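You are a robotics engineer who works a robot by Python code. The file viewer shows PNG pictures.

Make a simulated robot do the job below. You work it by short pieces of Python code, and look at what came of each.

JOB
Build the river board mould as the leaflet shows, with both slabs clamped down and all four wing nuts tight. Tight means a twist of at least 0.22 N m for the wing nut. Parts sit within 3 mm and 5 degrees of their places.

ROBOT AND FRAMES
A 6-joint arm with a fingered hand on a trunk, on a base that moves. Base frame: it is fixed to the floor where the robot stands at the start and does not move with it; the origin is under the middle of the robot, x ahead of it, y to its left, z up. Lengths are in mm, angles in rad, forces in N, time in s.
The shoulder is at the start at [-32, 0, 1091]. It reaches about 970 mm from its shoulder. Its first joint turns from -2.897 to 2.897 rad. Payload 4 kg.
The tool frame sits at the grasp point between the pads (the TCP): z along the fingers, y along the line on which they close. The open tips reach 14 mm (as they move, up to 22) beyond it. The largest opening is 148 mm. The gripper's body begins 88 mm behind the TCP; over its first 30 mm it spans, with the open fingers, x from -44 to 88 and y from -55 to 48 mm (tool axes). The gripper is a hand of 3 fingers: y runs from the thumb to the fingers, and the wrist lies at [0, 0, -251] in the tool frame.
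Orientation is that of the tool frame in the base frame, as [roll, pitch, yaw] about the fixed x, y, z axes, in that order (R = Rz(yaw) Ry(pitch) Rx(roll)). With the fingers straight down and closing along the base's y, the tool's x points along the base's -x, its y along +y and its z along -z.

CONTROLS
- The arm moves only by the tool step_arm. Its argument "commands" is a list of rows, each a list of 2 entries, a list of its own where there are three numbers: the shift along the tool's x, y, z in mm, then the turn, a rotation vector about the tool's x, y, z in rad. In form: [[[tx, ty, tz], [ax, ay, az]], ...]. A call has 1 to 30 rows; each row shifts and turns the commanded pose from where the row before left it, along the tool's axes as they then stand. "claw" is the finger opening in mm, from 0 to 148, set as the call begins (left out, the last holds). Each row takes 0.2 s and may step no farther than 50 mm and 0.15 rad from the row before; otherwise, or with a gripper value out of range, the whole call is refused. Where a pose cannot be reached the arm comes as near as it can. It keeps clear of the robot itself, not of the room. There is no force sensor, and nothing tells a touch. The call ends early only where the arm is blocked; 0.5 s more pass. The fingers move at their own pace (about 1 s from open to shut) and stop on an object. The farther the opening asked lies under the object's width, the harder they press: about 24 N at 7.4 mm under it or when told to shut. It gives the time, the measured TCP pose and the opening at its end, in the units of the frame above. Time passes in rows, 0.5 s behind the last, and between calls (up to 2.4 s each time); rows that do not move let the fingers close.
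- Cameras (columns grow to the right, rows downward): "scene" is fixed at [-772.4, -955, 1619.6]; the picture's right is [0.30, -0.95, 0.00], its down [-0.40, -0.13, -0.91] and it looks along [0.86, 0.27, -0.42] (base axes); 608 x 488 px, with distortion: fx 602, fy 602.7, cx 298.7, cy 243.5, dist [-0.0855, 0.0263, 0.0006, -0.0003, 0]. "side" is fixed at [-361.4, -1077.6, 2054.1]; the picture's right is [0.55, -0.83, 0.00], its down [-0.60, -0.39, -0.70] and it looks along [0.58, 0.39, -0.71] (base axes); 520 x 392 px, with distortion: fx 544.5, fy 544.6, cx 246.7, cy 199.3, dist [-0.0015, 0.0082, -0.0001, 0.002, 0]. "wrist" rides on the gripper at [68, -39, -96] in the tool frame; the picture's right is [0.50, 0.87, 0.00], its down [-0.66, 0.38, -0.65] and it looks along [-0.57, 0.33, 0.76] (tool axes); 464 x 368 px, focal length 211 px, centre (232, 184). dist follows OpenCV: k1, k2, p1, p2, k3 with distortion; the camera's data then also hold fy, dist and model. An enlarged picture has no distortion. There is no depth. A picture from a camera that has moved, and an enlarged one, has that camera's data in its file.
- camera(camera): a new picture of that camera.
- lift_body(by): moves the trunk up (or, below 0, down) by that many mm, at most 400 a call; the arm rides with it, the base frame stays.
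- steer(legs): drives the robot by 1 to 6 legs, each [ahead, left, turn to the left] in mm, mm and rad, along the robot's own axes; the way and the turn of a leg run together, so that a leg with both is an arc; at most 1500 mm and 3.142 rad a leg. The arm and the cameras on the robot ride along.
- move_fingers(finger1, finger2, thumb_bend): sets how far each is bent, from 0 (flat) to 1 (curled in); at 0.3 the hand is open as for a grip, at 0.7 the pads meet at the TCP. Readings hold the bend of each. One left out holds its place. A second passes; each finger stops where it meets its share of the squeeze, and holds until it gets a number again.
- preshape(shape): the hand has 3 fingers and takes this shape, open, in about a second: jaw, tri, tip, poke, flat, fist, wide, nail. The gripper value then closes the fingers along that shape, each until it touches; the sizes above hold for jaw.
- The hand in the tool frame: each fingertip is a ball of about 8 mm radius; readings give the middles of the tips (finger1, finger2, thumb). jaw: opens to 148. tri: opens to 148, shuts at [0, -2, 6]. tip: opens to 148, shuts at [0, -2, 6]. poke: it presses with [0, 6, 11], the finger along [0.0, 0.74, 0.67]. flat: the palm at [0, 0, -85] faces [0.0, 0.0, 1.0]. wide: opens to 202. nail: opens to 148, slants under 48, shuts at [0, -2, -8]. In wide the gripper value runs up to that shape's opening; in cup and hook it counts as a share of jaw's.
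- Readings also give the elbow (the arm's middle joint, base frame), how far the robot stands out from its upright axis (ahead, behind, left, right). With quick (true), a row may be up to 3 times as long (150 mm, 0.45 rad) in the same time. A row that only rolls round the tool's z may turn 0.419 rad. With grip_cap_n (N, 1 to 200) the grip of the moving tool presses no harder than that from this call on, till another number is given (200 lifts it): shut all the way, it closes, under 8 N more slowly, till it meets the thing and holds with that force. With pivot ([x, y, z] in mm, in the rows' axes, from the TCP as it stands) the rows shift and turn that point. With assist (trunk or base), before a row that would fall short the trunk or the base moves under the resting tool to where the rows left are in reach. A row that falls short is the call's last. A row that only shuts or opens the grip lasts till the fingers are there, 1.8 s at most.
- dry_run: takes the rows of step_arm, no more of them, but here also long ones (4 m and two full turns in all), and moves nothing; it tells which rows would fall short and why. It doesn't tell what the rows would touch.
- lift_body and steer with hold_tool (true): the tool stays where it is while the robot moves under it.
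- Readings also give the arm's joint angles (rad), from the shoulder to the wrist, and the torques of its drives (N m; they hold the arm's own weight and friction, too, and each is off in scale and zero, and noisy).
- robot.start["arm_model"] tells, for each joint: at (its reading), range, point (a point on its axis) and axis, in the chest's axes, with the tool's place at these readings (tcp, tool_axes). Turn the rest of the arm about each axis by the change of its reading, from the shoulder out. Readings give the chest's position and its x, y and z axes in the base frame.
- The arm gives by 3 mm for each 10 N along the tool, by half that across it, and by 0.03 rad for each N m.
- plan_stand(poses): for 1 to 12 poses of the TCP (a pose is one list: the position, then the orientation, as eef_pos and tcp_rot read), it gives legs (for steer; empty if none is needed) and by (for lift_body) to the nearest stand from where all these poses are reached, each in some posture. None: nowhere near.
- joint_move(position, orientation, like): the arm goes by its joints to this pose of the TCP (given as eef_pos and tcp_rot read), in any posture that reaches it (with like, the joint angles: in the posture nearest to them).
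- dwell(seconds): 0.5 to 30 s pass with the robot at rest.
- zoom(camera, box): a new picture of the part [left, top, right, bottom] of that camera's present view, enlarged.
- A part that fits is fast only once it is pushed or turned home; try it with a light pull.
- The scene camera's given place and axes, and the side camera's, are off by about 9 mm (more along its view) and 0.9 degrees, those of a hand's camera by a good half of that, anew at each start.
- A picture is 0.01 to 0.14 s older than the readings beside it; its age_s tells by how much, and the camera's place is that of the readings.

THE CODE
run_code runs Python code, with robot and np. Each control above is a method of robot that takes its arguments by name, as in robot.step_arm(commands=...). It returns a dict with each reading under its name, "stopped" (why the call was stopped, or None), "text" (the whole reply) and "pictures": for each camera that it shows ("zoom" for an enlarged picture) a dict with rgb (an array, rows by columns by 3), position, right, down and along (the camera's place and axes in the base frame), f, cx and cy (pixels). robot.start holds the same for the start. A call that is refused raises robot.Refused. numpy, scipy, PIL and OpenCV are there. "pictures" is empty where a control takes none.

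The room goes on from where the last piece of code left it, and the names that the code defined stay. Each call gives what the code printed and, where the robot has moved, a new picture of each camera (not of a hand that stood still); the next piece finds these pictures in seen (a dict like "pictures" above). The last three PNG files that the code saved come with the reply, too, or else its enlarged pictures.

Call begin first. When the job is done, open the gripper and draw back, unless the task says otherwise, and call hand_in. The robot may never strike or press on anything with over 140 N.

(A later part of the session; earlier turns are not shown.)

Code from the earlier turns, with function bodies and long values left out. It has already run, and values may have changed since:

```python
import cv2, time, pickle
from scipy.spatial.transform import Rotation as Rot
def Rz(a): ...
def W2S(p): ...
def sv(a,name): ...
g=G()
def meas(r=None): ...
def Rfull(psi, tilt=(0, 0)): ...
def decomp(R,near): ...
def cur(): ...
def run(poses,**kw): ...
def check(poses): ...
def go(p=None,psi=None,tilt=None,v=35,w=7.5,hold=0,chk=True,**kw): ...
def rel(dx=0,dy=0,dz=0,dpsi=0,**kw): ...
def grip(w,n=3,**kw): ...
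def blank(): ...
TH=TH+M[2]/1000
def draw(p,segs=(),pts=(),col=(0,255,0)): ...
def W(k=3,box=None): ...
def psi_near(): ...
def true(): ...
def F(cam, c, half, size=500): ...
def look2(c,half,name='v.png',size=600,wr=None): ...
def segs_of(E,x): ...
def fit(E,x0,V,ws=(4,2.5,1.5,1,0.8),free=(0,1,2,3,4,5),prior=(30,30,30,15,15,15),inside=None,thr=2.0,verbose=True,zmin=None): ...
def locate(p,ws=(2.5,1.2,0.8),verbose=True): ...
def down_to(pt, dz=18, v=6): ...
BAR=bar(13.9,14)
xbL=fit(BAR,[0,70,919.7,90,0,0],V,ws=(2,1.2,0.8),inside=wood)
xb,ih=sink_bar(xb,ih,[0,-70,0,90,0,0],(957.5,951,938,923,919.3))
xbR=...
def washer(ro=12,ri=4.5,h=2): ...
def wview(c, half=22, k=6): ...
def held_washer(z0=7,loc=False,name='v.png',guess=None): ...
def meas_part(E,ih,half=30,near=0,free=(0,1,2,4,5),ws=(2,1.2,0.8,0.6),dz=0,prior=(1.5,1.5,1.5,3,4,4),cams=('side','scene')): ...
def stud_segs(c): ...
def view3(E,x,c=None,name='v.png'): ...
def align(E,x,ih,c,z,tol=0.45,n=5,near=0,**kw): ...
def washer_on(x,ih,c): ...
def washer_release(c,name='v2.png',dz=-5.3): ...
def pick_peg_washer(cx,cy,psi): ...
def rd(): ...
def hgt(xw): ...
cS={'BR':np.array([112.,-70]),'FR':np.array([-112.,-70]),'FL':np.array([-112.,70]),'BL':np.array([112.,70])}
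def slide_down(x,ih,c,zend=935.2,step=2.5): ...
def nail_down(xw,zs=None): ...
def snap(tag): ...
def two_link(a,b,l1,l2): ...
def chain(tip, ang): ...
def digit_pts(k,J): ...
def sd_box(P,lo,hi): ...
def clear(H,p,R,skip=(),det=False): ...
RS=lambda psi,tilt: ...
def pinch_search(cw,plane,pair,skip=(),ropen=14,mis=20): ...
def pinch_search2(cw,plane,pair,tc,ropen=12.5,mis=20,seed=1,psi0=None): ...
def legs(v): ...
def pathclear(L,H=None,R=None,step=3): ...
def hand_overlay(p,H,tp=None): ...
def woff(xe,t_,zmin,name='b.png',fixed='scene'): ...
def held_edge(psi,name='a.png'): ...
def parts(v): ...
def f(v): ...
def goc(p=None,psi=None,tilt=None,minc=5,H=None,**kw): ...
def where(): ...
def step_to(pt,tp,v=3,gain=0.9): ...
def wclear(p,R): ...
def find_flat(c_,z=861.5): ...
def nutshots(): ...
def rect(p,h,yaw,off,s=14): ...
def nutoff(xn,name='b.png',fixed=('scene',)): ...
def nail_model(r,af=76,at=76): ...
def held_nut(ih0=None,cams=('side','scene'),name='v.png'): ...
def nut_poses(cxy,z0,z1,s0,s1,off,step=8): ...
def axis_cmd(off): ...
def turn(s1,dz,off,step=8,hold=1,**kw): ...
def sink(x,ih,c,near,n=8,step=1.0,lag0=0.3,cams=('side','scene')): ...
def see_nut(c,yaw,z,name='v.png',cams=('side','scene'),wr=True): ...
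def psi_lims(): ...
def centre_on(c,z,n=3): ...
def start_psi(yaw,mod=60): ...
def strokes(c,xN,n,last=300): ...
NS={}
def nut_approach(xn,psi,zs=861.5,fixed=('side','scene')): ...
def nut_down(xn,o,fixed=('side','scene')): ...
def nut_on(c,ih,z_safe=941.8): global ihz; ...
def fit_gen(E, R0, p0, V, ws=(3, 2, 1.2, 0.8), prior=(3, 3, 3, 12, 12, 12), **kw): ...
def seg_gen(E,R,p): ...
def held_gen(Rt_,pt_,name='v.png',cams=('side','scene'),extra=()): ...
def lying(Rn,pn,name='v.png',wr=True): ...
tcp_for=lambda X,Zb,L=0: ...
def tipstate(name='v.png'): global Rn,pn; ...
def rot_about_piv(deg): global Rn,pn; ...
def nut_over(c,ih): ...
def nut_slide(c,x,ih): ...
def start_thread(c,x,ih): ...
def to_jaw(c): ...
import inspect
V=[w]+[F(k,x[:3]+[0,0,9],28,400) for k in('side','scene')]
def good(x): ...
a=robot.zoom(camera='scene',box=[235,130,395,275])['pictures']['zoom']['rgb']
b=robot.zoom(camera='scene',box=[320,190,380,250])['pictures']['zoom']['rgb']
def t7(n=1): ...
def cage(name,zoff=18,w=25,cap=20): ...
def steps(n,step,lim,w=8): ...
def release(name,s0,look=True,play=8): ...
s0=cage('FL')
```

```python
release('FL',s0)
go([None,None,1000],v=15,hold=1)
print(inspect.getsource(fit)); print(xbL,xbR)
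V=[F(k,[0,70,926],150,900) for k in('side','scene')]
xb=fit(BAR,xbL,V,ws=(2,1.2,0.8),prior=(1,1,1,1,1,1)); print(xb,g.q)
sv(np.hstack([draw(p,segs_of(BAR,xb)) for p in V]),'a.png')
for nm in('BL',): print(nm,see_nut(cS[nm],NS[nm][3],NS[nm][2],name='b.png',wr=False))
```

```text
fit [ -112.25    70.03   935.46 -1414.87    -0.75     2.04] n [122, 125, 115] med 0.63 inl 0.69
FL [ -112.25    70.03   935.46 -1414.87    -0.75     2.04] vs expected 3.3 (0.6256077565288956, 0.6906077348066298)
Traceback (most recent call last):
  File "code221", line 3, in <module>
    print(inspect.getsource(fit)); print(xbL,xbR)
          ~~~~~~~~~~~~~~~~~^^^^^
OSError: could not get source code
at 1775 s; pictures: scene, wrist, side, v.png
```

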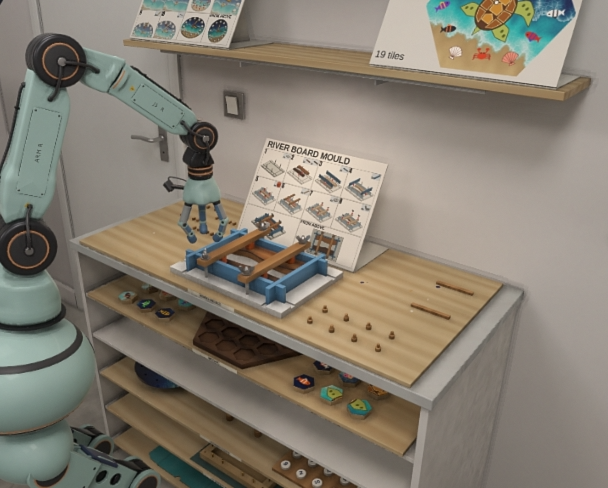

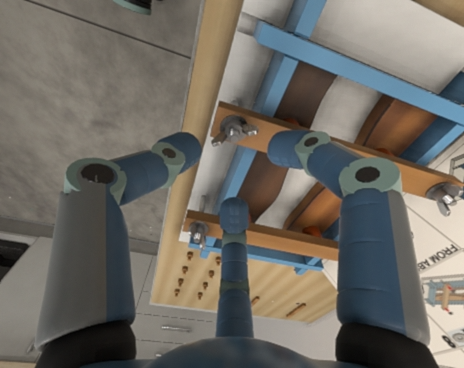

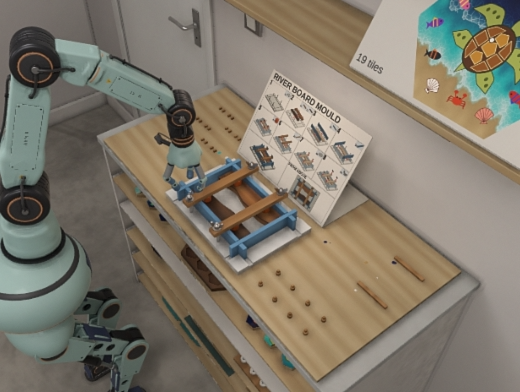

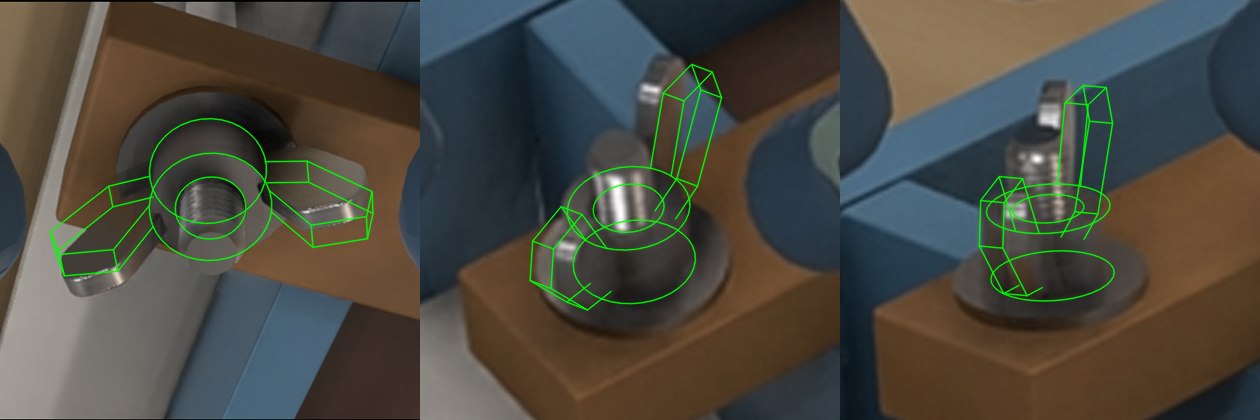

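```python
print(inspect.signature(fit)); print(xbL,xbR)
for nm in('FL','BL','FR','BR'):
    best=None
    for dy in((0,8,16) if nm=='FL' else (0,)):
        xx=see_nut(cS[nm],NS[nm][3]+dy,NS[nm][2],name=None,wr=False)
        if best is None or g.q[1]>best[0]: best=(g.q[1],xx)
    print(nm,best)
    if nm=='FL': xFL=best[1]
for nm,xb0 in(('L',xbL),('R',xbR)):
    V=[F(k,[0,xb0[1],926],150,900) for k in('side','scene')]
    xb=fit(BAR,xb0,V,ws=(3,2,1.2,0.8),prior=(2,2,1,1,1,1)); print(nm,xb,xb-xb0,g.q)
    if nm=='L': sv(np.hstack([draw(p,segs_of(BAR,xb)) for p in V]),'a.png')
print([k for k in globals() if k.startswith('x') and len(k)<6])
```

```text
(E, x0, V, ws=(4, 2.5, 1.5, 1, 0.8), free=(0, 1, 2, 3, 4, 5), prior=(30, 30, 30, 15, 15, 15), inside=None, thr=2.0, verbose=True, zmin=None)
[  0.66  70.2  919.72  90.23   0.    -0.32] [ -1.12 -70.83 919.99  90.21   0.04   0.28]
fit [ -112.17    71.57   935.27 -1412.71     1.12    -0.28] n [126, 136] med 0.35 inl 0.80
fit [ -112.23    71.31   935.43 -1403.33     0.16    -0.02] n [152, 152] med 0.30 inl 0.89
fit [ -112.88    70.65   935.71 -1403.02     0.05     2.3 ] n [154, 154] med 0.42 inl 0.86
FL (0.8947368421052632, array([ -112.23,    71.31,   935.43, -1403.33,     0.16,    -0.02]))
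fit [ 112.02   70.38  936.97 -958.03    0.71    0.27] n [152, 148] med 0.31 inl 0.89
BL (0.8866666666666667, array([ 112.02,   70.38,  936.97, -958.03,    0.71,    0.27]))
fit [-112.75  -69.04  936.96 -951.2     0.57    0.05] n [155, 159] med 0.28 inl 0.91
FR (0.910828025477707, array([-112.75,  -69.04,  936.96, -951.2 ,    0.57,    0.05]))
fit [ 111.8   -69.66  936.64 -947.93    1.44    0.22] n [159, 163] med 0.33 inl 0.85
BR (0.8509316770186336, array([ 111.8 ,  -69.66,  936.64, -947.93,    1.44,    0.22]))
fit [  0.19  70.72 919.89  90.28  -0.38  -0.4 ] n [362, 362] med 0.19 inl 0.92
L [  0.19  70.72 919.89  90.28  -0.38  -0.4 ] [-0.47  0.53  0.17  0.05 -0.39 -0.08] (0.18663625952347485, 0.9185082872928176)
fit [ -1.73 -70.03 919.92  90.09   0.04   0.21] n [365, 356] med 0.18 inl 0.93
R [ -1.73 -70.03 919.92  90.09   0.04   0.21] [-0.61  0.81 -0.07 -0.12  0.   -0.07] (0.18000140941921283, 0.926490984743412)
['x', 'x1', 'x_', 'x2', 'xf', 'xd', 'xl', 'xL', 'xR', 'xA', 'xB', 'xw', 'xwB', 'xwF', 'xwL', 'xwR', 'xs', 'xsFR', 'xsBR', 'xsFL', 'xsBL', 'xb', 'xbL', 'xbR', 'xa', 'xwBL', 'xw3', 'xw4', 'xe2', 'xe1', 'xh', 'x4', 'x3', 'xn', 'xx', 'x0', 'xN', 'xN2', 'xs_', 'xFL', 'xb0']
at 1775 s; pictures: a.png
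```

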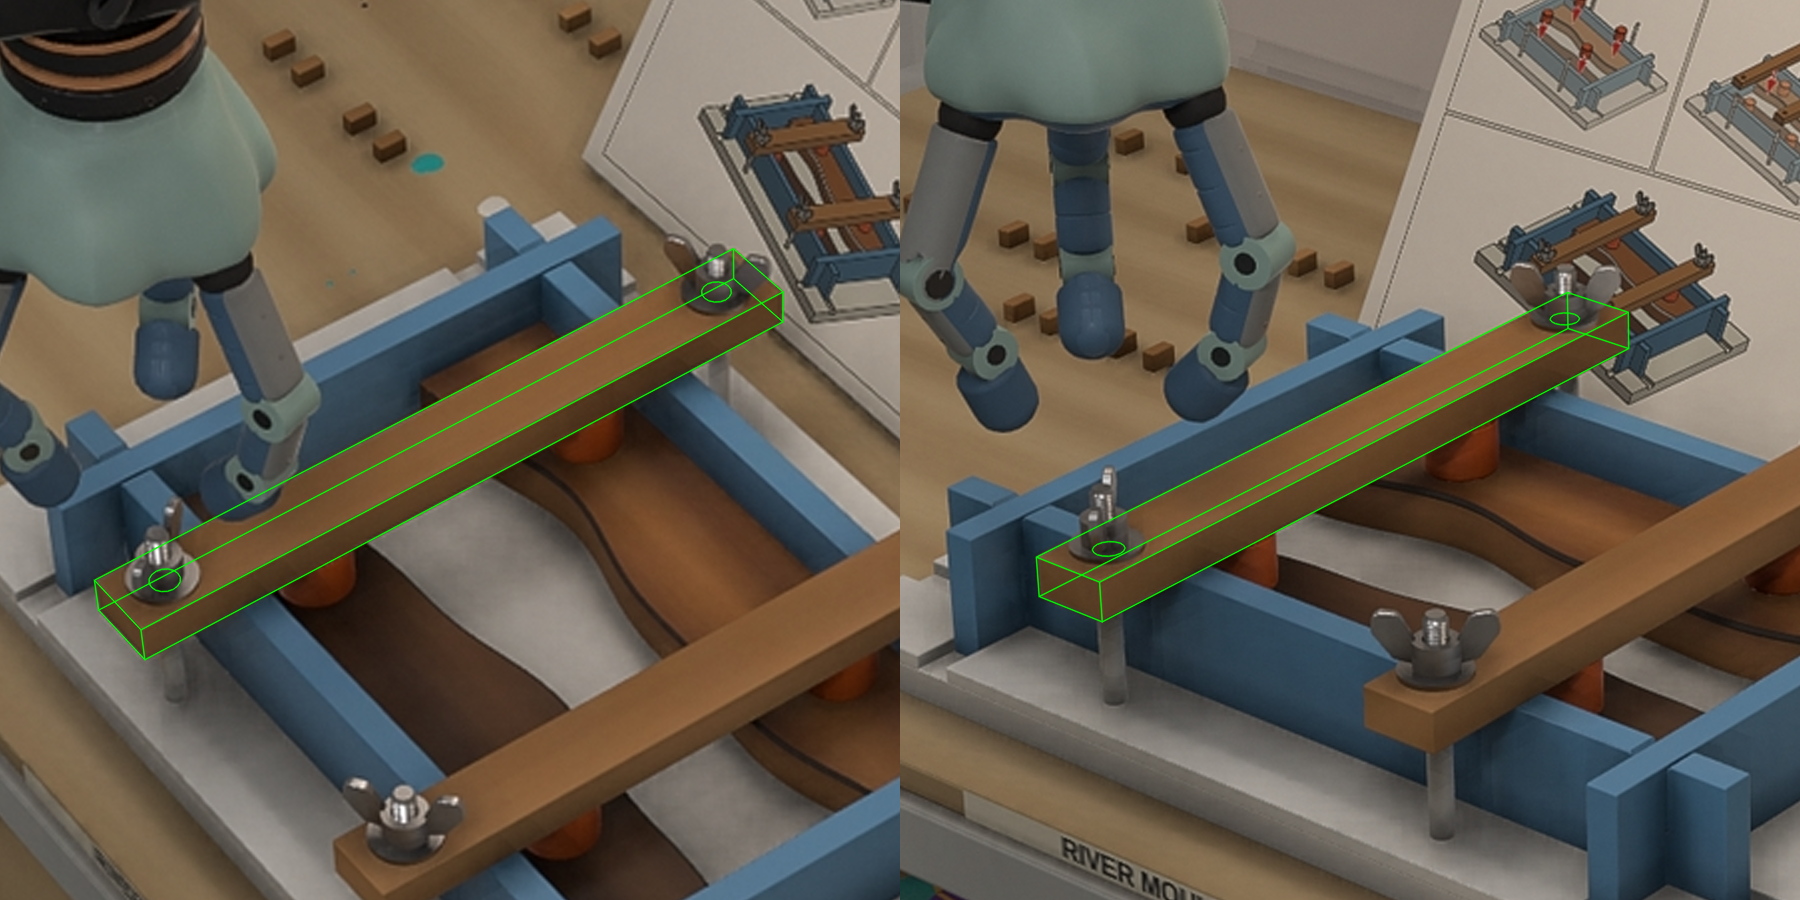

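```python
am=robot.start['arm_model']
def axes_S(st=None):
    st=st or g.st; q=np.array(st['joint angles'])-np.array(am['at']); C=np.array(st['chest axes']).T; c0=np.array(st['chest position'])
    R=np.eye(3); t=np.zeros(3); out=[]
    for i in range(7):
        a=np.array(am['axis'][i]); p=np.array(am['point'][i])
        out.append((W2S(c0+C@(R@p+t)),Rz(TH).T@C@R@a))
        if np.linalg.norm(a)>0:
            Ri=Rot.from_rotvec(a/np.linalg.norm(a)*q[i]).as_matrix(); t=t+R@(p-Ri@p); R=R@Ri
    return out,W2S(c0+C@(R@np.array(am['tcp'])+t))
A_,tcp_=axes_S(); print(tcp_,W2S(meas()[0])); print(A_[4:])
cN={'FL':np.array([-112.3,71.2]),'BL':np.array([111.8,70.4]),'FR':np.array([-112.6,-68.9]),'BR':np.array([111.6,-69.6])}
NS['FL']=xFL
OFFC=np.array([-8.9,-5.2,0.])
def sweep(s1,step=20):
    out=[]
    while cur()[1]>s1+1e-6:
        turn(max(s1,cur()[1]-step),0,OFFC,step=10,hold=0); out.append([cur()[1]]+g.st['joint torques'][4:])
    return np.array(out)
c=cN['BL']; go([c[0],c[1],1000],v=30); go([None,None,985],v=12); grip(25,3,grip_cap_n=40); lo,hi=psi_lims(); print(lo,hi)
def over(c,z,s):
    go(np.r_[c,z]-Rz(TH).T@Rfull(s)@OFFC,s,w=15,hold=1)
over(c,985,hi-2); B=sweep(lo+2); print(B); blank()
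```

```text
[-111.62   68.98 1000.04] [-113.12   69.39  999.  ]
[(array([-279.  ,  137.59, 1399.94]), array([ 0.71, -0.29, -0.64])), (array([-111.28,   68.31, 1250.71]), array([0.38, 0.92, 0.  ])), (array([-111.29,   68.51, 1180.71]), array([-0.,  0., -1.]))]
-179.37509870831397 154.62490129168603
[[ 132.62    0.04   -0.37   -0.11]
 [ 112.62   -0.06   -0.23   -0.18]
 [  92.62   -0.07   -0.41   -0.15]
 [  72.62    0.01   -0.37   -0.17]
 [  52.62    0.03   -0.39   -0.17]
 [  32.62    0.07   -0.36   -0.15]
 [  12.62    0.04   -0.22   -0.16]
 [  -7.38    0.09   -0.37   -0.17]
 [ -27.38    0.04   -0.36   -0.13]
 [ -47.38    0.03   -0.28   -0.18]
 [ -67.38   -0.01   -0.3    -0.17]
 [ -87.38   -0.04   -0.28   -0.15]
 [-107.38   -0.06   -0.4    -0.12]
 [-127.38   -0.03   -0.31   -0.16]
 [-147.38   -0.07   -0.32   -0.17]
 [-167.38   -0.03   -0.31   -0.15]
 [-177.38   -0.02   -0.29   -0.15]]
at 1796 s; pictures: scene, wrist, side
```

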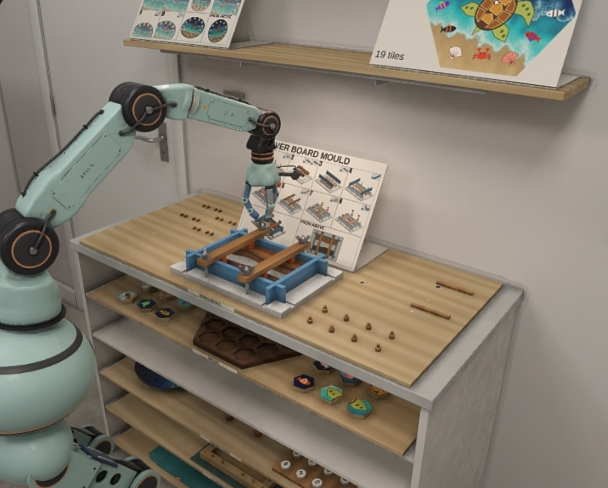

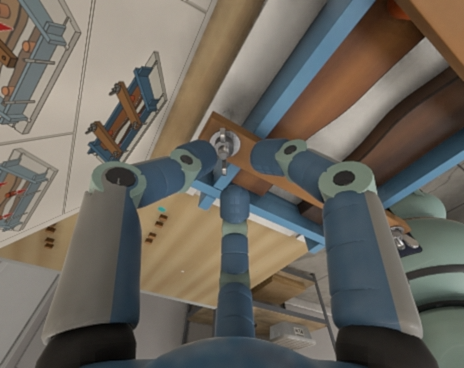

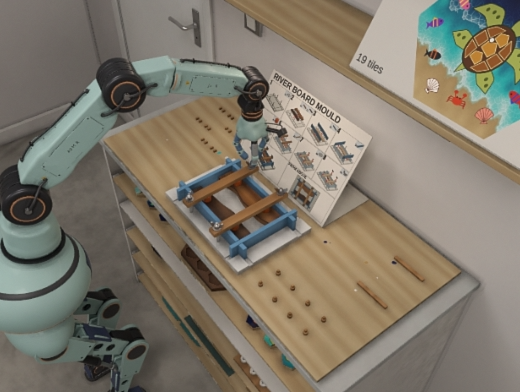

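```python
TB={'BL':B[:,1:].mean(0)}; print(TB)
def wrench(name,T=None):
    A_,tcp_=axes_S(); pm,Rm=meas(); pc=tcp_+Rz(TH).T@Rm@(OFFC+[0,0,6])
    J=np.array([np.r_[np.cross(a,pc-p)[:2]/1000,a[2]] for p,a in A_[4:]])
    T=np.array(g.st['joint torques'][4:]) if T is None else T
    w=np.linalg.solve(J,T-TB[name]); return w[:2],-w[2]
def pivot_true():
    wl=locate(W(2),verbose=False); p=(W2S(wl['tp'])+true()[0])/2; return p+Rz(TH).T@g.R@OFFC
def enter(name,zoff=19,lead=35):
    c=cN[name]; yaw,z=NS[name][3],NS[name][2]
    if np.hypot(*(axis_cmd(OFFC)[:2]-c))>25:
        go([None,None,995],v=15); over(c,995,cur()[1])
    lo,hi=psi_lims(); s0=hi-((hi-(yaw+63+lead))%180)
    over(c,max(z+zoff+22,cur()[0][2]),s0); over(c,z+zoff+18,s0)
    for zz in(z+zoff+17,z+zoff+17,z+zoff,z+zoff):
        e=np.r_[c,zz]-pivot_true(); rel(0.7*e[0],0.7*e[1],e[2] if abs(e[2])>5 else 0.7*e[2],v=4,hold=1)
    print('entered psi %.1f'%s0,'err',pivot_true()-np.r_[c,z+zoff],'lims %.0f %.0f'%psi_lims(),'wrench',wrench(name)); return s0
def wind(name,deg,target,step=12,gain=0.06):
    s1=max(cur()[1]-deg,psi_lims()[0]); last=0
    Fh=np.zeros(2)
    while cur()[1]>s1+0.5:
        a=axis_cmd(OFFC); d=min(step,cur()[1]-s1); sh=-gain*Fh*(np.hypot(*Fh)>0.8); sh*=min(1,0.5/max(1e-6,np.hypot(*sh)))
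        P=nut_poses(a[:2]+sh,a[2],a[2]-1.25*d/360,cur()[1],cur()[1]-d,OFFC,step=6); check(P); run(P)
        Fh,Tq=wrench(name); print('  psi %.0f twist %.3f'%(cur()[1],Tq),'F',Fh.round(1),'raw',g.st['joint torques'][4:],'tips',g.st['fingertips'])
        if (Tq+last)/2>=target and Tq>=target-0.01 or Tq>target+0.05: return True
        if np.hypot(*Fh)>9: print('side force'); return False
        last=Tq
    return False
s0=enter('BL'); look2([*cN['BL'],950],35,'v.png',500,wr=[172,120,292,240])
```

```text
{'BL': array([-0.  , -0.33, -0.16])}
entered psi 40.3 err [0.04 0.76 0.05] lims -179 155 wrench (array([-0.11, -0.  ]), np.float64(-0.005822963239285584))
at 1803 s; pictures: scene, wrist, side, v.png
```

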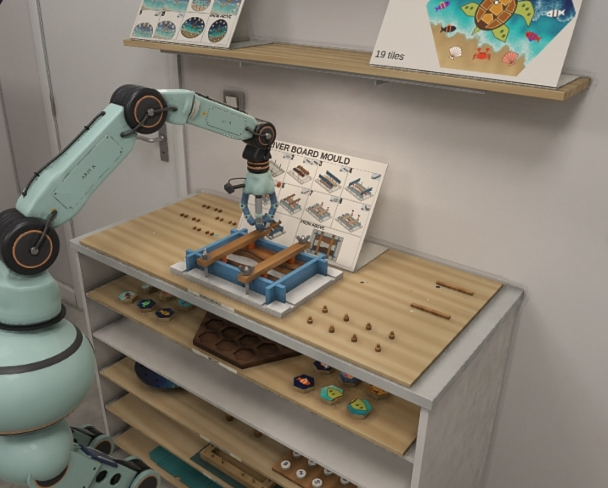

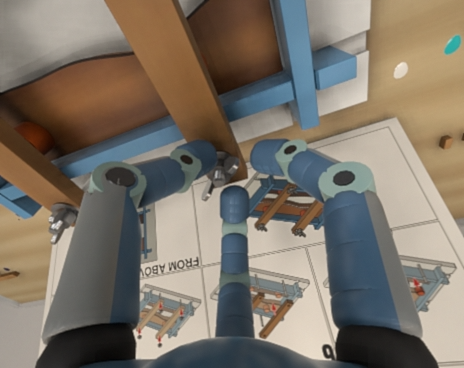

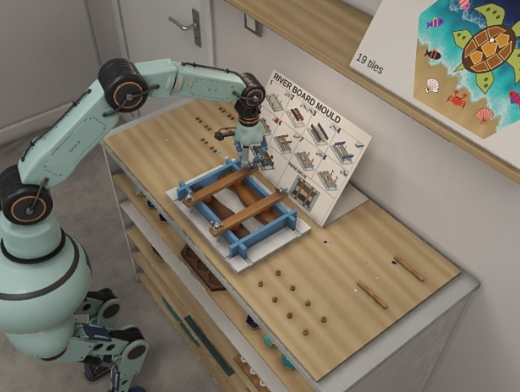

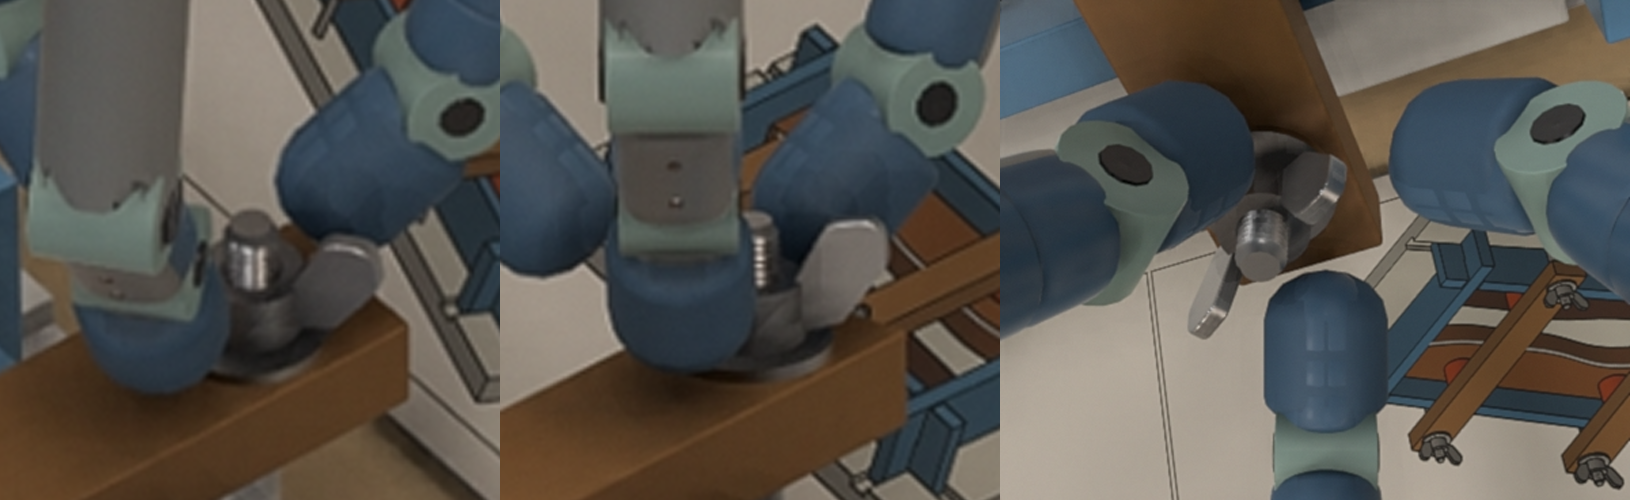

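```python
r=wind('BL',230,0.22); print(r); look2([*cN['BL'],950],35,'v.png',500,wr=[172,120,292,240])
```

```text
psi 28 twist 0.002 F [-0.3  0.3] raw [0.06, -0.24, -0.15] tips [[16.5, 9.7, 4.8], [-16.4, 10.5, 5.4], [0.3, -20.8, 6.3]]
  psi 16 twist 0.011 F [-0.5 -0.3] raw [-0.08, -0.22, -0.14] tips [[16.5, 9.7, 4.8], [-16.4, 10.5, 5.4], [0.3, -20.8, 6.3]]
  psi 4 twist -0.018 F [-0.5 -0.2] raw [-0.07, -0.22, -0.17] tips [[16.5, 9.7, 4.8], [-16.8, 10.8, 5.8], [0.3, -20.8, 6.3]]
  psi -8 twist 0.085 F [-0.1  0. ] raw [0.03, -0.31, -0.07] tips [[16.5, 9.7, 4.8], [-16.8, 10.8, 5.8], [0.3, -20.8, 6.3]]
  psi -20 twist 0.039 F [ 0.2 -0.3] raw [-0.05, -0.39, -0.12] tips [[16.5, 9.7, 4.8], [-18.4, 10.2, 5.0], [0.3, -20.8, 6.3]]
  psi -32 twist 0.052 F [-0.6  0. ] raw [-0.01, -0.17, -0.1] tips [[16.5, 9.7, 4.8], [-18.0, 10.3, 5.7], [0.2, -20.4, 6.3]]
  psi -44 twist 0.021 F [ 0.7 -0.4] raw [-0.05, -0.53, -0.14] tips [[16.5, 9.7, 4.8], [-18.0, 10.3, 5.7], [0.5, -21.5, 6.3]]
  psi -56 twist 0.092 F [ 0.4 -0.6] raw [-0.09, -0.45, -0.07] tips [[16.5, 9.7, 4.8], [-18.0, 10.3, 5.7], [0.5, -21.5, 6.3]]
  psi -68 twist 0.090 F [ 0.4 -0.6] raw [-0.08, -0.45, -0.07] tips [[16.5, 9.7, 4.8], [-18.0, 10.3, 5.7], [0.4, -19.6, 6.1]]
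  psi -80 twist 0.039 F [ 1.9 -1.2] raw [-0.15, -0.88, -0.12] tips [[14.3, 8.7, 4.4], [-16.0, 8.7, 4.7], [-0.5, -19.6, 4.7]]
  psi -92 twist 0.031 F [ 0.8 -1.2] raw [-0.22, -0.6, -0.13] tips [[14.3, 8.7, 4.4], [-14.5, 9.5, 5.4], [-0.2, -21.1, 5.8]]
  psi -104 twist 0.118 F [-0.2 -0.2] raw [-0.01, -0.29, -0.04] tips [[15.6, 8.4, 5.5], [-15.3, 9.9, 5.5], [-0.2, -21.1, 5.8]]
  psi -116 twist 0.056 F [-0.4 -1.2] raw [-0.29, -0.3, -0.11] tips [[15.6, 8.4, 5.5], [-16.9, 11.5, 5.5], [0.5, -22.2, 5.8]]
  psi -128 twist 0.099 F [ 0.2 -1.5] raw [-0.29, -0.47, -0.06] tips [[15.6, 8.4, 5.5], [-16.9, 11.5, 5.5], [0.5, -22.2, 5.8]]
  psi -140 twist 0.082 F [-0.4 -1.6] raw [-0.36, -0.34, -0.08] tips [[15.6, 8.4, 5.5], [-16.9, 11.5, 5.5], [0.5, -22.2, 5.8]]
  psi -152 twist 0.090 F [-0.6 -1.5] raw [-0.34, -0.28, -0.07] tips [[15.6, 8.4, 5.5], [-16.9, 11.5, 5.5], [0.5, -22.2, 5.8]]
  psi -164 twist 0.085 F [-1.4 -1.9] raw [-0.48, -0.09, -0.08] tips [[15.6, 8.4, 5.5], [-16.9, 11.5, 5.5], [0.5, -22.2, 5.8]]
  psi -176 twist 0.041 F [-0. -1.] raw [-0.2, -0.38, -0.11] tips [[15.6, 8.4, 5.5], [-16.9, 11.5, 5.5], [0.5, -22.2, 5.8]]
  psi -179 twist 0.037 F [ 0.5 -0.9] raw [-0.15, -0.5, -0.11] tips [[15.6, 8.4, 5.5], [-16.9, 11.5, 5.5], [0.5, -22.2, 5.8]]
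False
at 1818 s; pictures: scene, wrist, side, v.png
```

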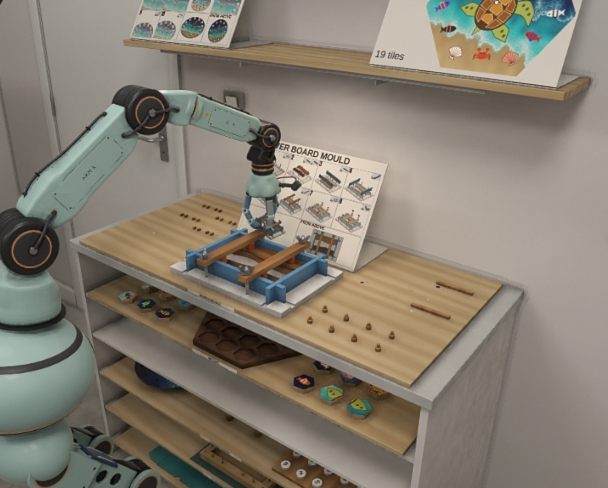

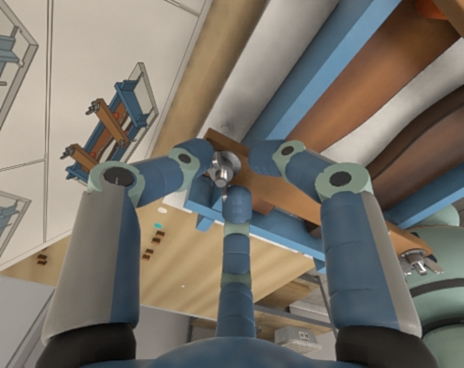

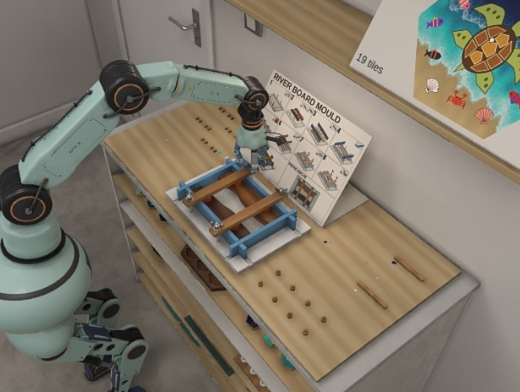

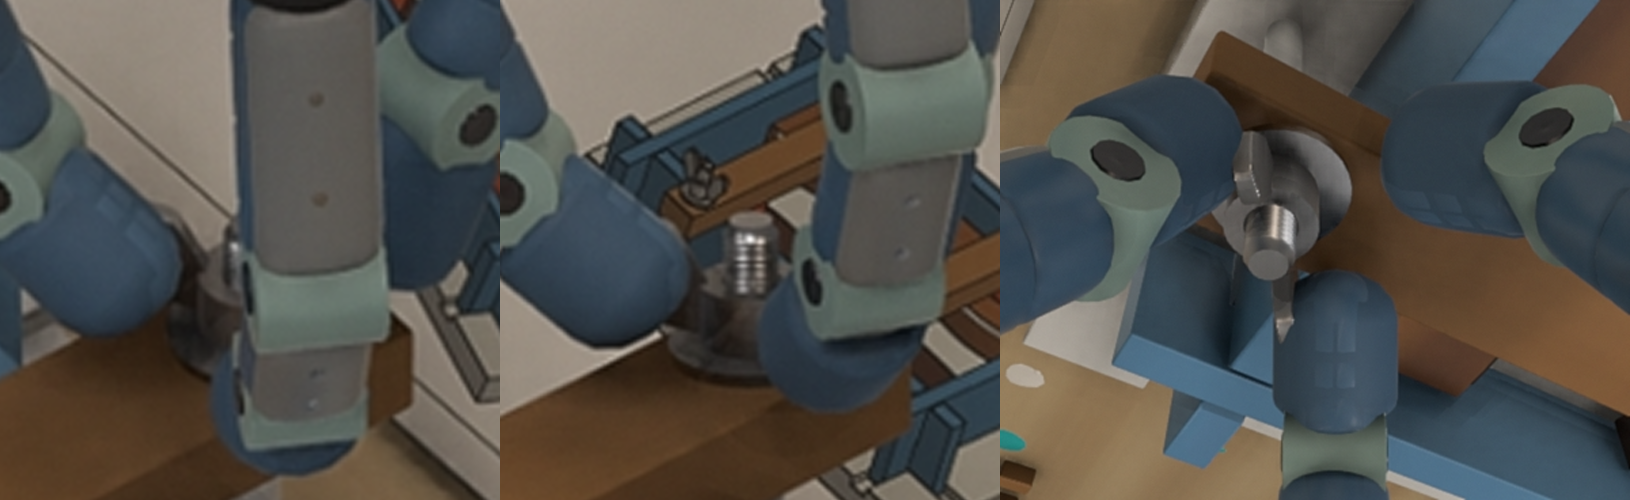

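```python
def leave(name,look=True,back=22):
    s=cur()[1]; yaw=NS[name][3]; ye=s-63+5; ye=ye+180*np.floor((yaw+20-ye)/180); 
    if getattr(g,'s0',None) is not None: ye=s-63+5+180*np.round((yaw-(g.s0-35-s)-(s-63))/180)
    z=NS[name][2]+1.25*(ye-yaw)/360
    turn(s+back,0,OFFC,step=6,hold=0); rel(dz=24,v=8); over(cN[name],z+45,-11)
    best=None
    for dy in(0,-8,8):
        xx=see_nut(cN[name],ye+dy,z,name=None,wr=False)
        if best is None or g.q[1]>best[0]: best=(g.q[1],xx)
        if g.q[1]>0.83: break
    xx=see_nut(best[1][:2],best[1][3],best[1][2],name='v.png',wr=False)
    print(name,xx,'turned %.0f'%(xx[3]-yaw),'lag vs expected %.1f'%(xx[3]-ye),g.q); NS[name]=xx; cN[name]=xx[:2].copy()
g.s0=s0; leave('BL')
g.s0=enter('BL'); r=wind('BL',330,0.22,step=15); print(r); blank()
```

```text
Traceback (most recent call last):
  File "code227", line 5, in leave
    turn(s+back,0,OFFC,step=6,hold=0); rel(dz=24,v=8); over(cN[name],z+45,-11)
                                                       ~~~~^^^^^^^^^^^^^^^^^^^
  File "code224", line 21, in over
    go(np.r_[c,z]-Rz(TH).T@Rfull(s)@OFFC,s,w=15,hold=1)
    ~~^^^^^^^^^^^^^^^^^^^^^^^^^^^^^^^^^^^^^^^^^^^^^^^^^
  File "code15", line 55, in go
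    return run(P+[P[-1]]*hold,**kw)
  File "code15", line 35, in run
    ch=poses[i:i+30]; r=robot.step_arm(commands=rows_for(ch),**kw); kw.pop('claw',None)
                        ~~~~~~~~~~~~~~^^^^^^^^^^^^^^^^^^^^^^^^^^^^
Refused: row 1 steps farther than a row can; nothing moved
at 1820 s; pictures: scene, wrist, side
```

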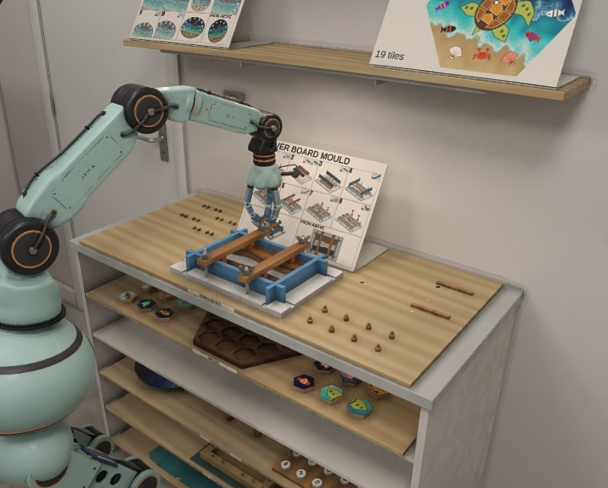

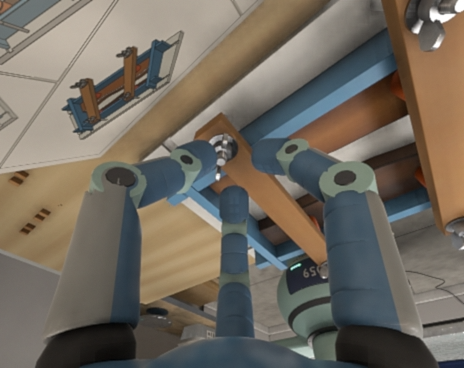

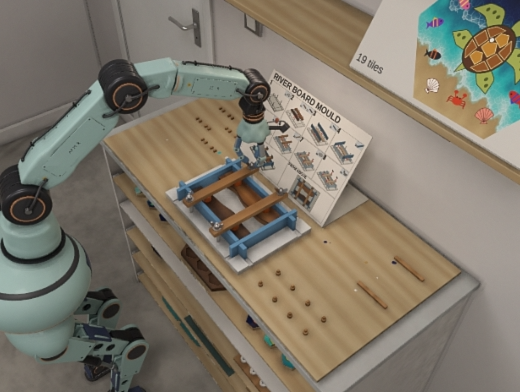

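```python
def over(c,z,s):
    go(np.r_[c,z]-Rz(TH).T@Rfull(s)@OFFC,s,w=8.4,hold=1)
def after(name,s):
    yaw=NS[name][3]; ye=s-63+5+180*np.round((yaw-(g.s0-35-s)-(s-63))/180); z=NS[name][2]+1.25*(ye-yaw)/360
    over(cN[name],z+45,-11)
    best=None
    for dy in(0,-8,8,16):
        xx=see_nut(cN[name],ye+dy,z,name=None,wr=False)
        if best is None or g.q[1]>best[0]: best=(g.q[1],xx)
        if g.q[1]>0.83: break
    xx=see_nut(best[1][:2],best[1][3],best[1][2],name='v.png',wr=False)
    print(name,xx,'turned %.0f'%(xx[3]-yaw),'lag vs expected %.1f'%(xx[3]-ye),g.q); NS[name]=xx; cN[name]=xx[:2].copy()
def leave(name,back=22):
    s=cur()[1]; turn(s+back,0,OFFC,step=6,hold=0); rel(dz=24,v=8); after(name,s)
after('BL',cur()[1]-22)
g.s0=enter('BL'); r=wind('BL',330,0.22,step=15); print(r)
```

```text
fit [  112.14    70.81   935.94 -1129.35    -0.77     0.63] n [158, 160] med 0.37 inl 0.84
fit [  112.22    70.43   936.18 -1130.41    -0.3     -0.93] n [157, 155] med 0.34 inl 0.87
BL [  112.22    70.43   936.18 -1130.41    -0.3     -0.93] turned -173 lag vs expected 6.3 (0.34451558480064515, 0.8653846153846154)
entered psi 47.6 err [-0.34 -0.11 -0.55] lims -179 155 wrench (array([ 0.08, -0.4 ]), np.float64(0.04491858106619345))
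  psi 33 twist 0.026 F [ 0.1 -0.1] raw [0.0, -0.35, -0.13] tips [[17.7, 9.7, 6.4], [-17.8, 9.7, 5.8], [-0.8, -21.4, 5.7]]
  psi 18 twist 0.007 F [0.3 0.3] raw [0.09, -0.38, -0.15] tips [[17.7, 9.7, 6.4], [-17.8, 9.7, 5.8], [-0.8, -21.4, 5.7]]
  psi 3 twist 0.046 F [0.7 1.1] raw [0.3, -0.44, -0.11] tips [[17.7, 9.7, 6.4], [-17.3, 11.5, 5.5], [-0.6, -21.6, 6.6]]
  psi -12 twist 0.102 F [ 0.8 -0.1] raw [0.06, -0.54, -0.06] tips [[17.7, 9.7, 6.4], [-18.4, 10.3, 6.4], [0.3, -21.5, 6.0]]
  psi -27 twist 0.085 F [2.2 0.2] raw [0.19, -0.86, -0.08] tips [[17.7, 9.7, 6.4], [-18.4, 10.3, 6.4], [-0.1, -19.8, 6.1]]
  psi -42 twist 0.110 F [ 3.1 -0.6] raw [0.06, -1.14, -0.06] tips [[17.7, 9.7, 6.4], [-17.4, 9.5, 6.5], [0.2, -21.2, 5.2]]
  psi -57 twist 0.136 F [ 2.6 -1. ] raw [-0.04, -1.04, -0.03] tips [[17.7, 9.7, 6.4], [-18.0, 11.0, 6.4], [0.2, -21.2, 5.2]]
  psi -72 twist 0.146 F [ 2.6 -1.7] raw [-0.21, -1.08, -0.02] tips [[17.7, 9.7, 6.4], [-17.9, 9.5, 5.0], [0.2, -21.2, 5.2]]
  psi -87 twist 0.116 F [ 2.4 -2.5] raw [-0.4, -1.09, -0.05] tips [[17.7, 9.7, 6.4], [-17.9, 9.5, 5.0], [0.4, -20.3, 6.3]]
  psi -102 twist 0.071 F [ 2.3 -3. ] raw [-0.54, -1.09, -0.09] tips [[17.7, 9.7, 6.4], [-17.9, 9.5, 5.0], [0.4, -20.3, 6.3]]
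  psi -117 twist 0.139 F [ 1.2 -2.7] raw [-0.51, -0.8, -0.02] tips [[17.7, 9.7, 6.4], [-17.2, 10.7, 5.6], [0.1, -21.6, 6.5]]
  psi -132 twist 0.097 F [ 1.  -3.7] raw [-0.75, -0.8, -0.06] tips [[17.7, 9.7, 6.4], [-18.3, 10.4, 6.2], [0.1, -21.6, 6.5]]
  psi -147 twist 0.127 F [-0.  -3.1] raw [-0.66, -0.51, -0.03] tips [[17.7, 9.7, 6.4], [-18.3, 10.4, 6.2], [0.1, -21.6, 6.5]]
  psi -162 twist 0.162 F [-1.3 -2.7] raw [-0.62, -0.17, 0.0] tips [[17.7, 9.7, 6.4], [-17.0, 11.8, 5.5], [0.1, -21.6, 6.5]]
  psi -177 twist 0.157 F [-3.1 -3.4] raw [-0.87, 0.23, -0.01] tips [[17.7, 9.7, 6.4], [-18.2, 9.7, 6.0], [0.1, -21.6, 6.5]]
  psi -179 twist 0.116 F [-2.5 -2.3] raw [-0.61, 0.16, -0.05] tips [[17.7, 9.7, 6.4], [-18.2, 9.7, 6.0], [0.1, -21.6, 6.5]]
False
at 1846 s; pictures: scene, wrist, side, v.png
```

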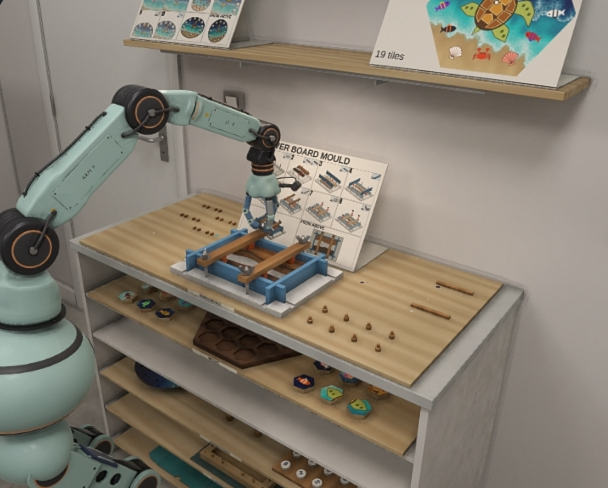

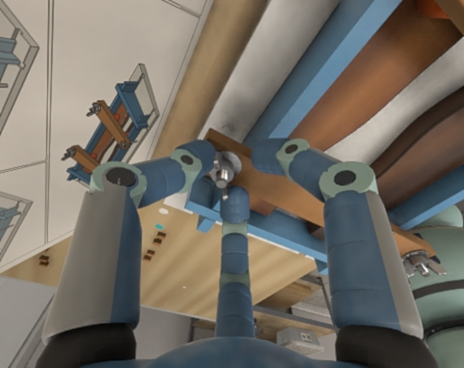

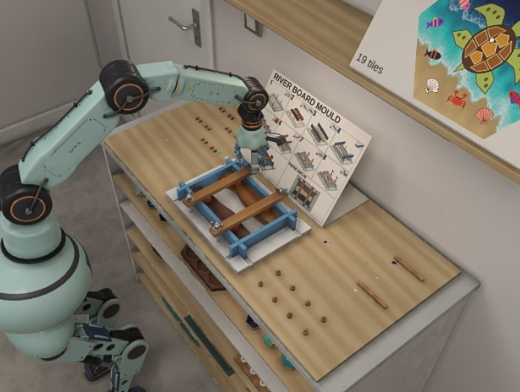

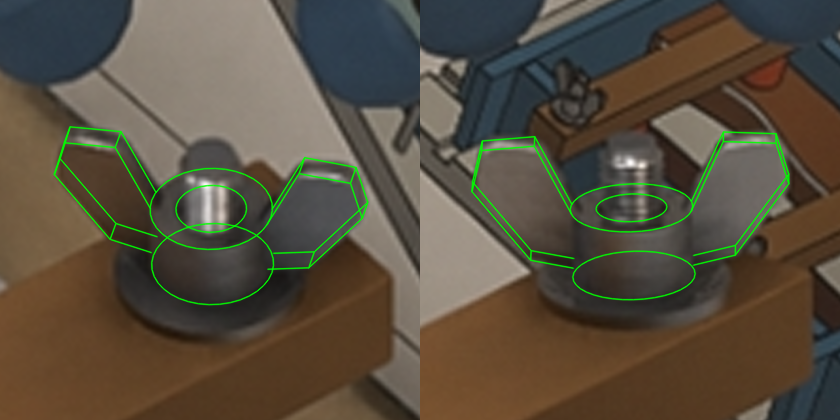

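```python
leave('BL')
OFFC=np.array([-8.2,-4.5,0.])
def wind(name,deg,target,step=12,gain=0.06,show_tips=False):
    s1=max(cur()[1]-deg,psi_lims()[0]); H=[0]; off=OFFC.copy(); Fh=np.zeros(2)
    while cur()[1]>s1+0.5:
        d=min(step,cur()[1]-s1); sh=-gain*Fh*(np.hypot(*Fh)>0.8); sh*=min(1,0.4/max(1e-6,np.hypot(*sh)))
        a=axis_cmd(off); off[:2]-=(g.R.T@Rz(TH)@np.r_[sh,0])[:2]
        P=nut_poses(a[:2]+0.7*sh,a[2],a[2]-1.25*d/360,cur()[1],cur()[1]-d,off,step=6); check(P); run(P)
        Fh,Tq=wrench(name); H.append(Tq); print('  psi %.0f twist %.3f'%(cur()[1],Tq),'F',Fh.round(1),'raw',g.st['joint torques'][4:],'off',off[:2],g.st['fingertips'] if show_tips else '')
        if np.mean(H[-3:])>=target-0.01 and Tq>=target-0.02 or Tq>target+0.06: return True
        if np.hypot(*Fh)>8: print('side force'); return False
    return False
g.s0=enter('BL'); r=wind('BL',330,0.28,step=12); print(r)
```

```text
fit [  112.19    70.57   935.49 -1309.97     0.75     0.08] n [160, 159] med 0.39 inl 0.85
fit [  112.34    70.69   935.37 -1309.84     0.59     0.26] n [159, 164] med 0.38 inl 0.85
BL [  112.34    70.69   935.37 -1309.84     0.59     0.26] turned -179 lag vs expected 7.0 (0.38442054417982097, 0.8513931888544891)
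entered psi 48.2 err [-0.09  1.22 -1.05] lims -179 155 wrench (array([-0.03, -0.38]), np.float64(0.04390162615096653))
  psi 36 twist -0.032 F [0.2 0.3] raw [0.07, -0.37, -0.19] off [-8.2 -4.5] 
  psi 24 twist -0.013 F [0.2 0.3] raw [0.08, -0.37, -0.17] off [-8.2 -4.5] 
  psi 12 twist 0.003 F [-0.2  0.3] raw [0.07, -0.26, -0.15] off [-8.2 -4.5] 
  psi 0 twist 0.142 F [-0.7  1.8] raw [0.45, -0.06, 0.0] off [-8.2 -4.5] 
  psi -12 twist 0.210 F [0.1 1. ] raw [0.31, -0.31, 0.06] off [-8.09 -4.54] 
  psi -24 twist 0.240 F [-0.6  0.2] raw [0.12, -0.17, 0.09] off [-8.03 -4.54] 
  psi -36 twist 0.163 F [-1.4  2. ] raw [0.46, 0.14, 0.03] off [-8.03 -4.54] 
  psi -48 twist 0.235 F [-1.2  1.9] raw [0.48, 0.09, 0.1] off [-7.98 -4.68] 
  psi -60 twist 0.397 F [0.6 2. ] raw [0.66, -0.37, 0.26] off [-7.96 -4.82] 
True
at 1865 s; pictures: scene, wrist, side, v.png
```

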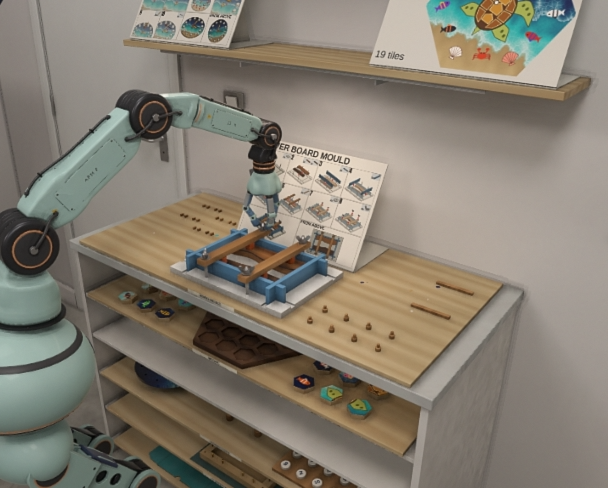

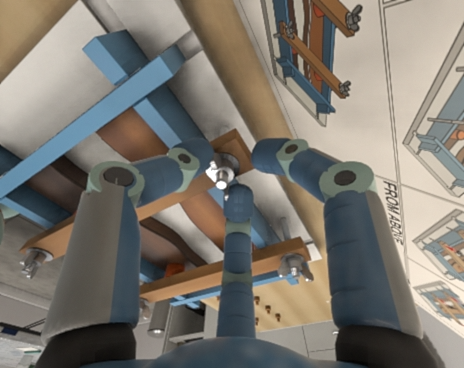

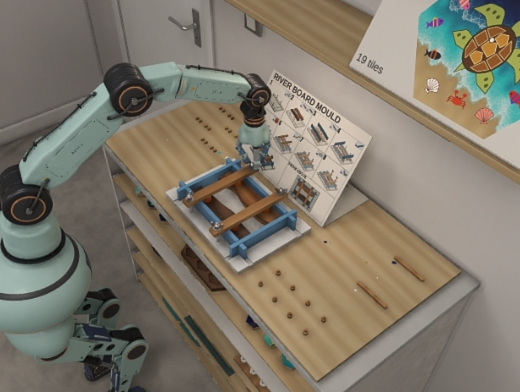

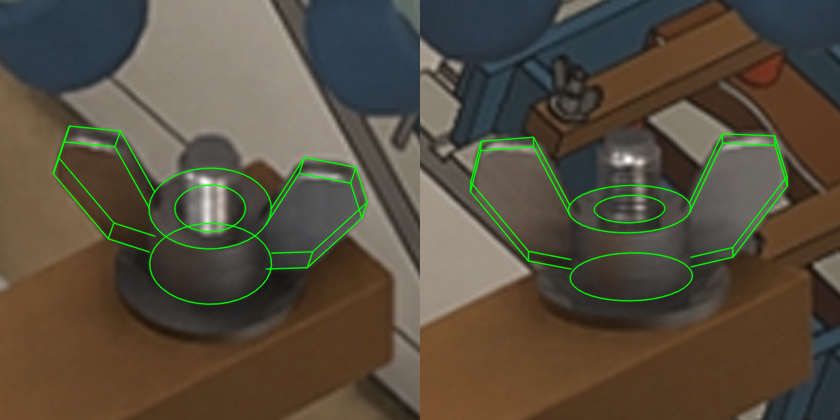

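```python
def twist(name,n=4):
    v=[]
    for k in range(n): run([(g.p,g.R)]); v.append(g.st['joint torques'][4:])
    Fh,Tq=wrench(name,np.mean(v,0)); print('  hold psi %.1f twist %.3f'%(cur()[1],Tq),'F',Fh.round(1),np.array(v)[:,2],g.st['fingertips']); return Tq
twist('BL')
xx=see_nut(cN['BL'],NS['BL'][3]-62,NS['BL'][2]-0.2,name='v.png',wr=True); print(xx,g.q, 'psi-63',cur()[1]-63, (xx[3]-(cur()[1]-63))%180)
```

```text
hold psi -59.8 twist 0.583 F [-0.3  1. ] [0.31 0.39 0.49 0.56] [[17.7, 9.7, 6.4], [-15.9, 12.0, 5.9], [0.2, -22.3, 7.0]]
fit [  112.54    70.29   935.65 -1368.57    -3.72     0.51] n [127, 142, 110] med 0.55 inl 0.72
[  112.54    70.29   935.65 -1368.57    -3.72     0.51] (0.5517451154650789, 0.7150395778364116) psi-63 -122.83838864314725 14.267198721627892
at 1868 s; pictures: scene, wrist, side, v.png
```

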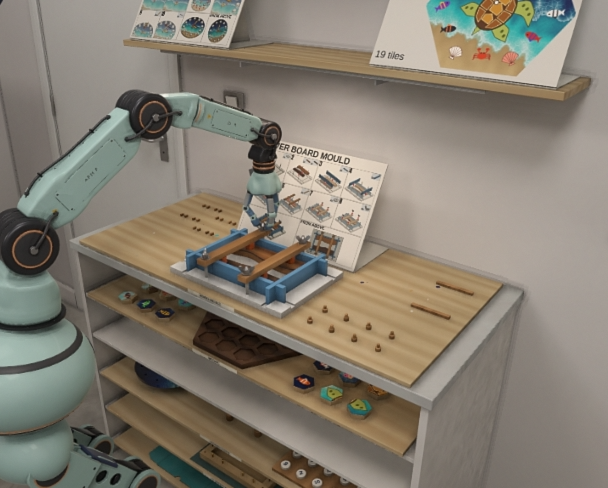

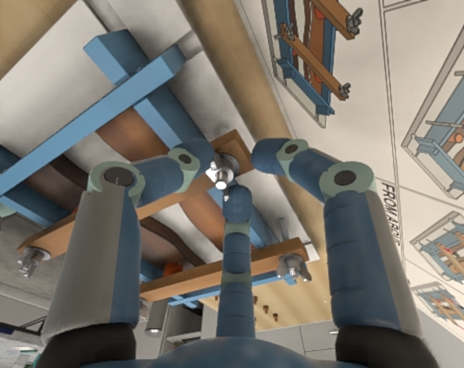

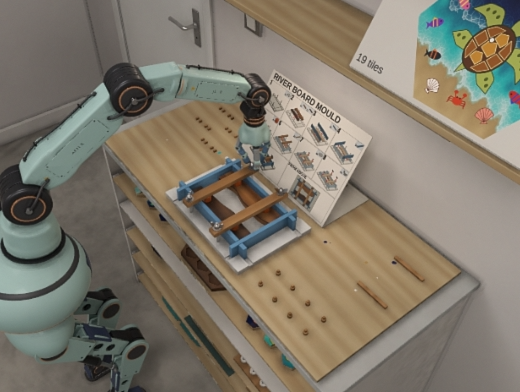

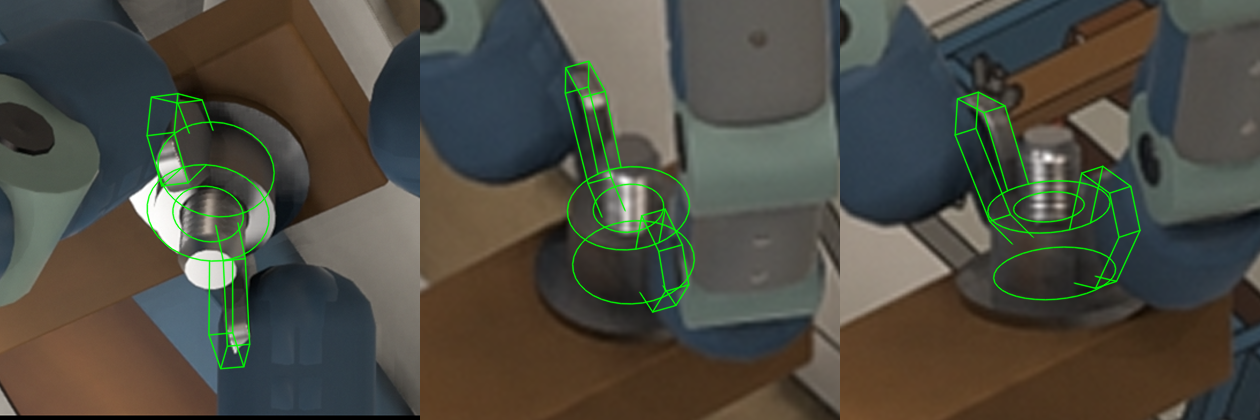

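```python
s=cur()[1]; turn(s+24,0,OFFC,step=6,hold=0); print(g.st['joint torques'],g.st['fingertips']); rel(dz=24,v=8); after('BL',s)
def bars():
    out=[]
    for nm,xb0 in(('L',xbL),('R',xbR)):
        V=[F(k,[0,xb0[1],926],150,900) for k in('side','scene')]
        xb=fit(BAR,xb0,V,ws=(3,2,1.2,0.8),prior=(2,2,1,1,1,1),verbose=False); print(nm,xb,'change',xb-xb0,g.q); out.append(np.hstack([draw(p,segs_of(BAR,xb)) for p in V]))
    return out
o_=bars(); sv(o_[0],'a.png')
for nm in('FL','FR','BR'): print(nm,see_nut(cN[nm],NS[nm][3],NS[nm][2],name=None,wr=False))
```

```text
[3.47, -24.09, -0.31, -4.33, -0.8, 0.81, 0.19] [[17.7, 9.7, 6.4], [-24.8, 6.6, 6.9], [-0.2, -16.9, 5.1]]
fit [  112.09    70.32   935.4  -1376.16     1.65    -0.46] n [116, 116] med 0.48 inl 0.81
fit [  112.23    70.36   935.4  -1384.92    -1.74     1.92] n [102, 128] med 0.36 inl 0.85
fit [  112.21    70.2    935.49 -1384.63    -2.16     2.05] n [107, 126] med 0.36 inl 0.84
BL [  112.21    70.2    935.49 -1384.63    -2.16     2.05] turned -75 lag vs expected -6.8 (0.3556142870982054, 0.8412017167381974)
L [  0.29  70.23 919.43  89.97  -0.04  -0.77] change [-0.38  0.04 -0.29 -0.26 -0.04 -0.45] (0.1802417061028729, 0.9331514324693042)
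R [ -1.77 -70.1  919.89  90.05   0.05   0.16] change [-0.64  0.73 -0.1  -0.16  0.02 -0.12] (0.1828546567699717, 0.9222222222222223)
fit [ -112.32    71.15   935.53 -1403.37    -0.07    -0.16] n [153, 150] med 0.35 inl 0.87
FL [ -112.32    71.15   935.53 -1403.37    -0.07    -0.16]
fit [-112.73  -68.94  936.8  -951.14    0.6    -0.03] n [155, 164] med 0.26 inl 0.89
FR [-112.73  -68.94  936.8  -951.14    0.6    -0.03]
fit [ 111.71  -69.76  936.61 -947.59    1.71   -0.06] n [149, 161] med 0.30 inl 0.86
BR [ 111.71  -69.76  936.61 -947.59    1.71   -0.06]
at 1871 s; pictures: scene, wrist, side, v.png, a.png
```

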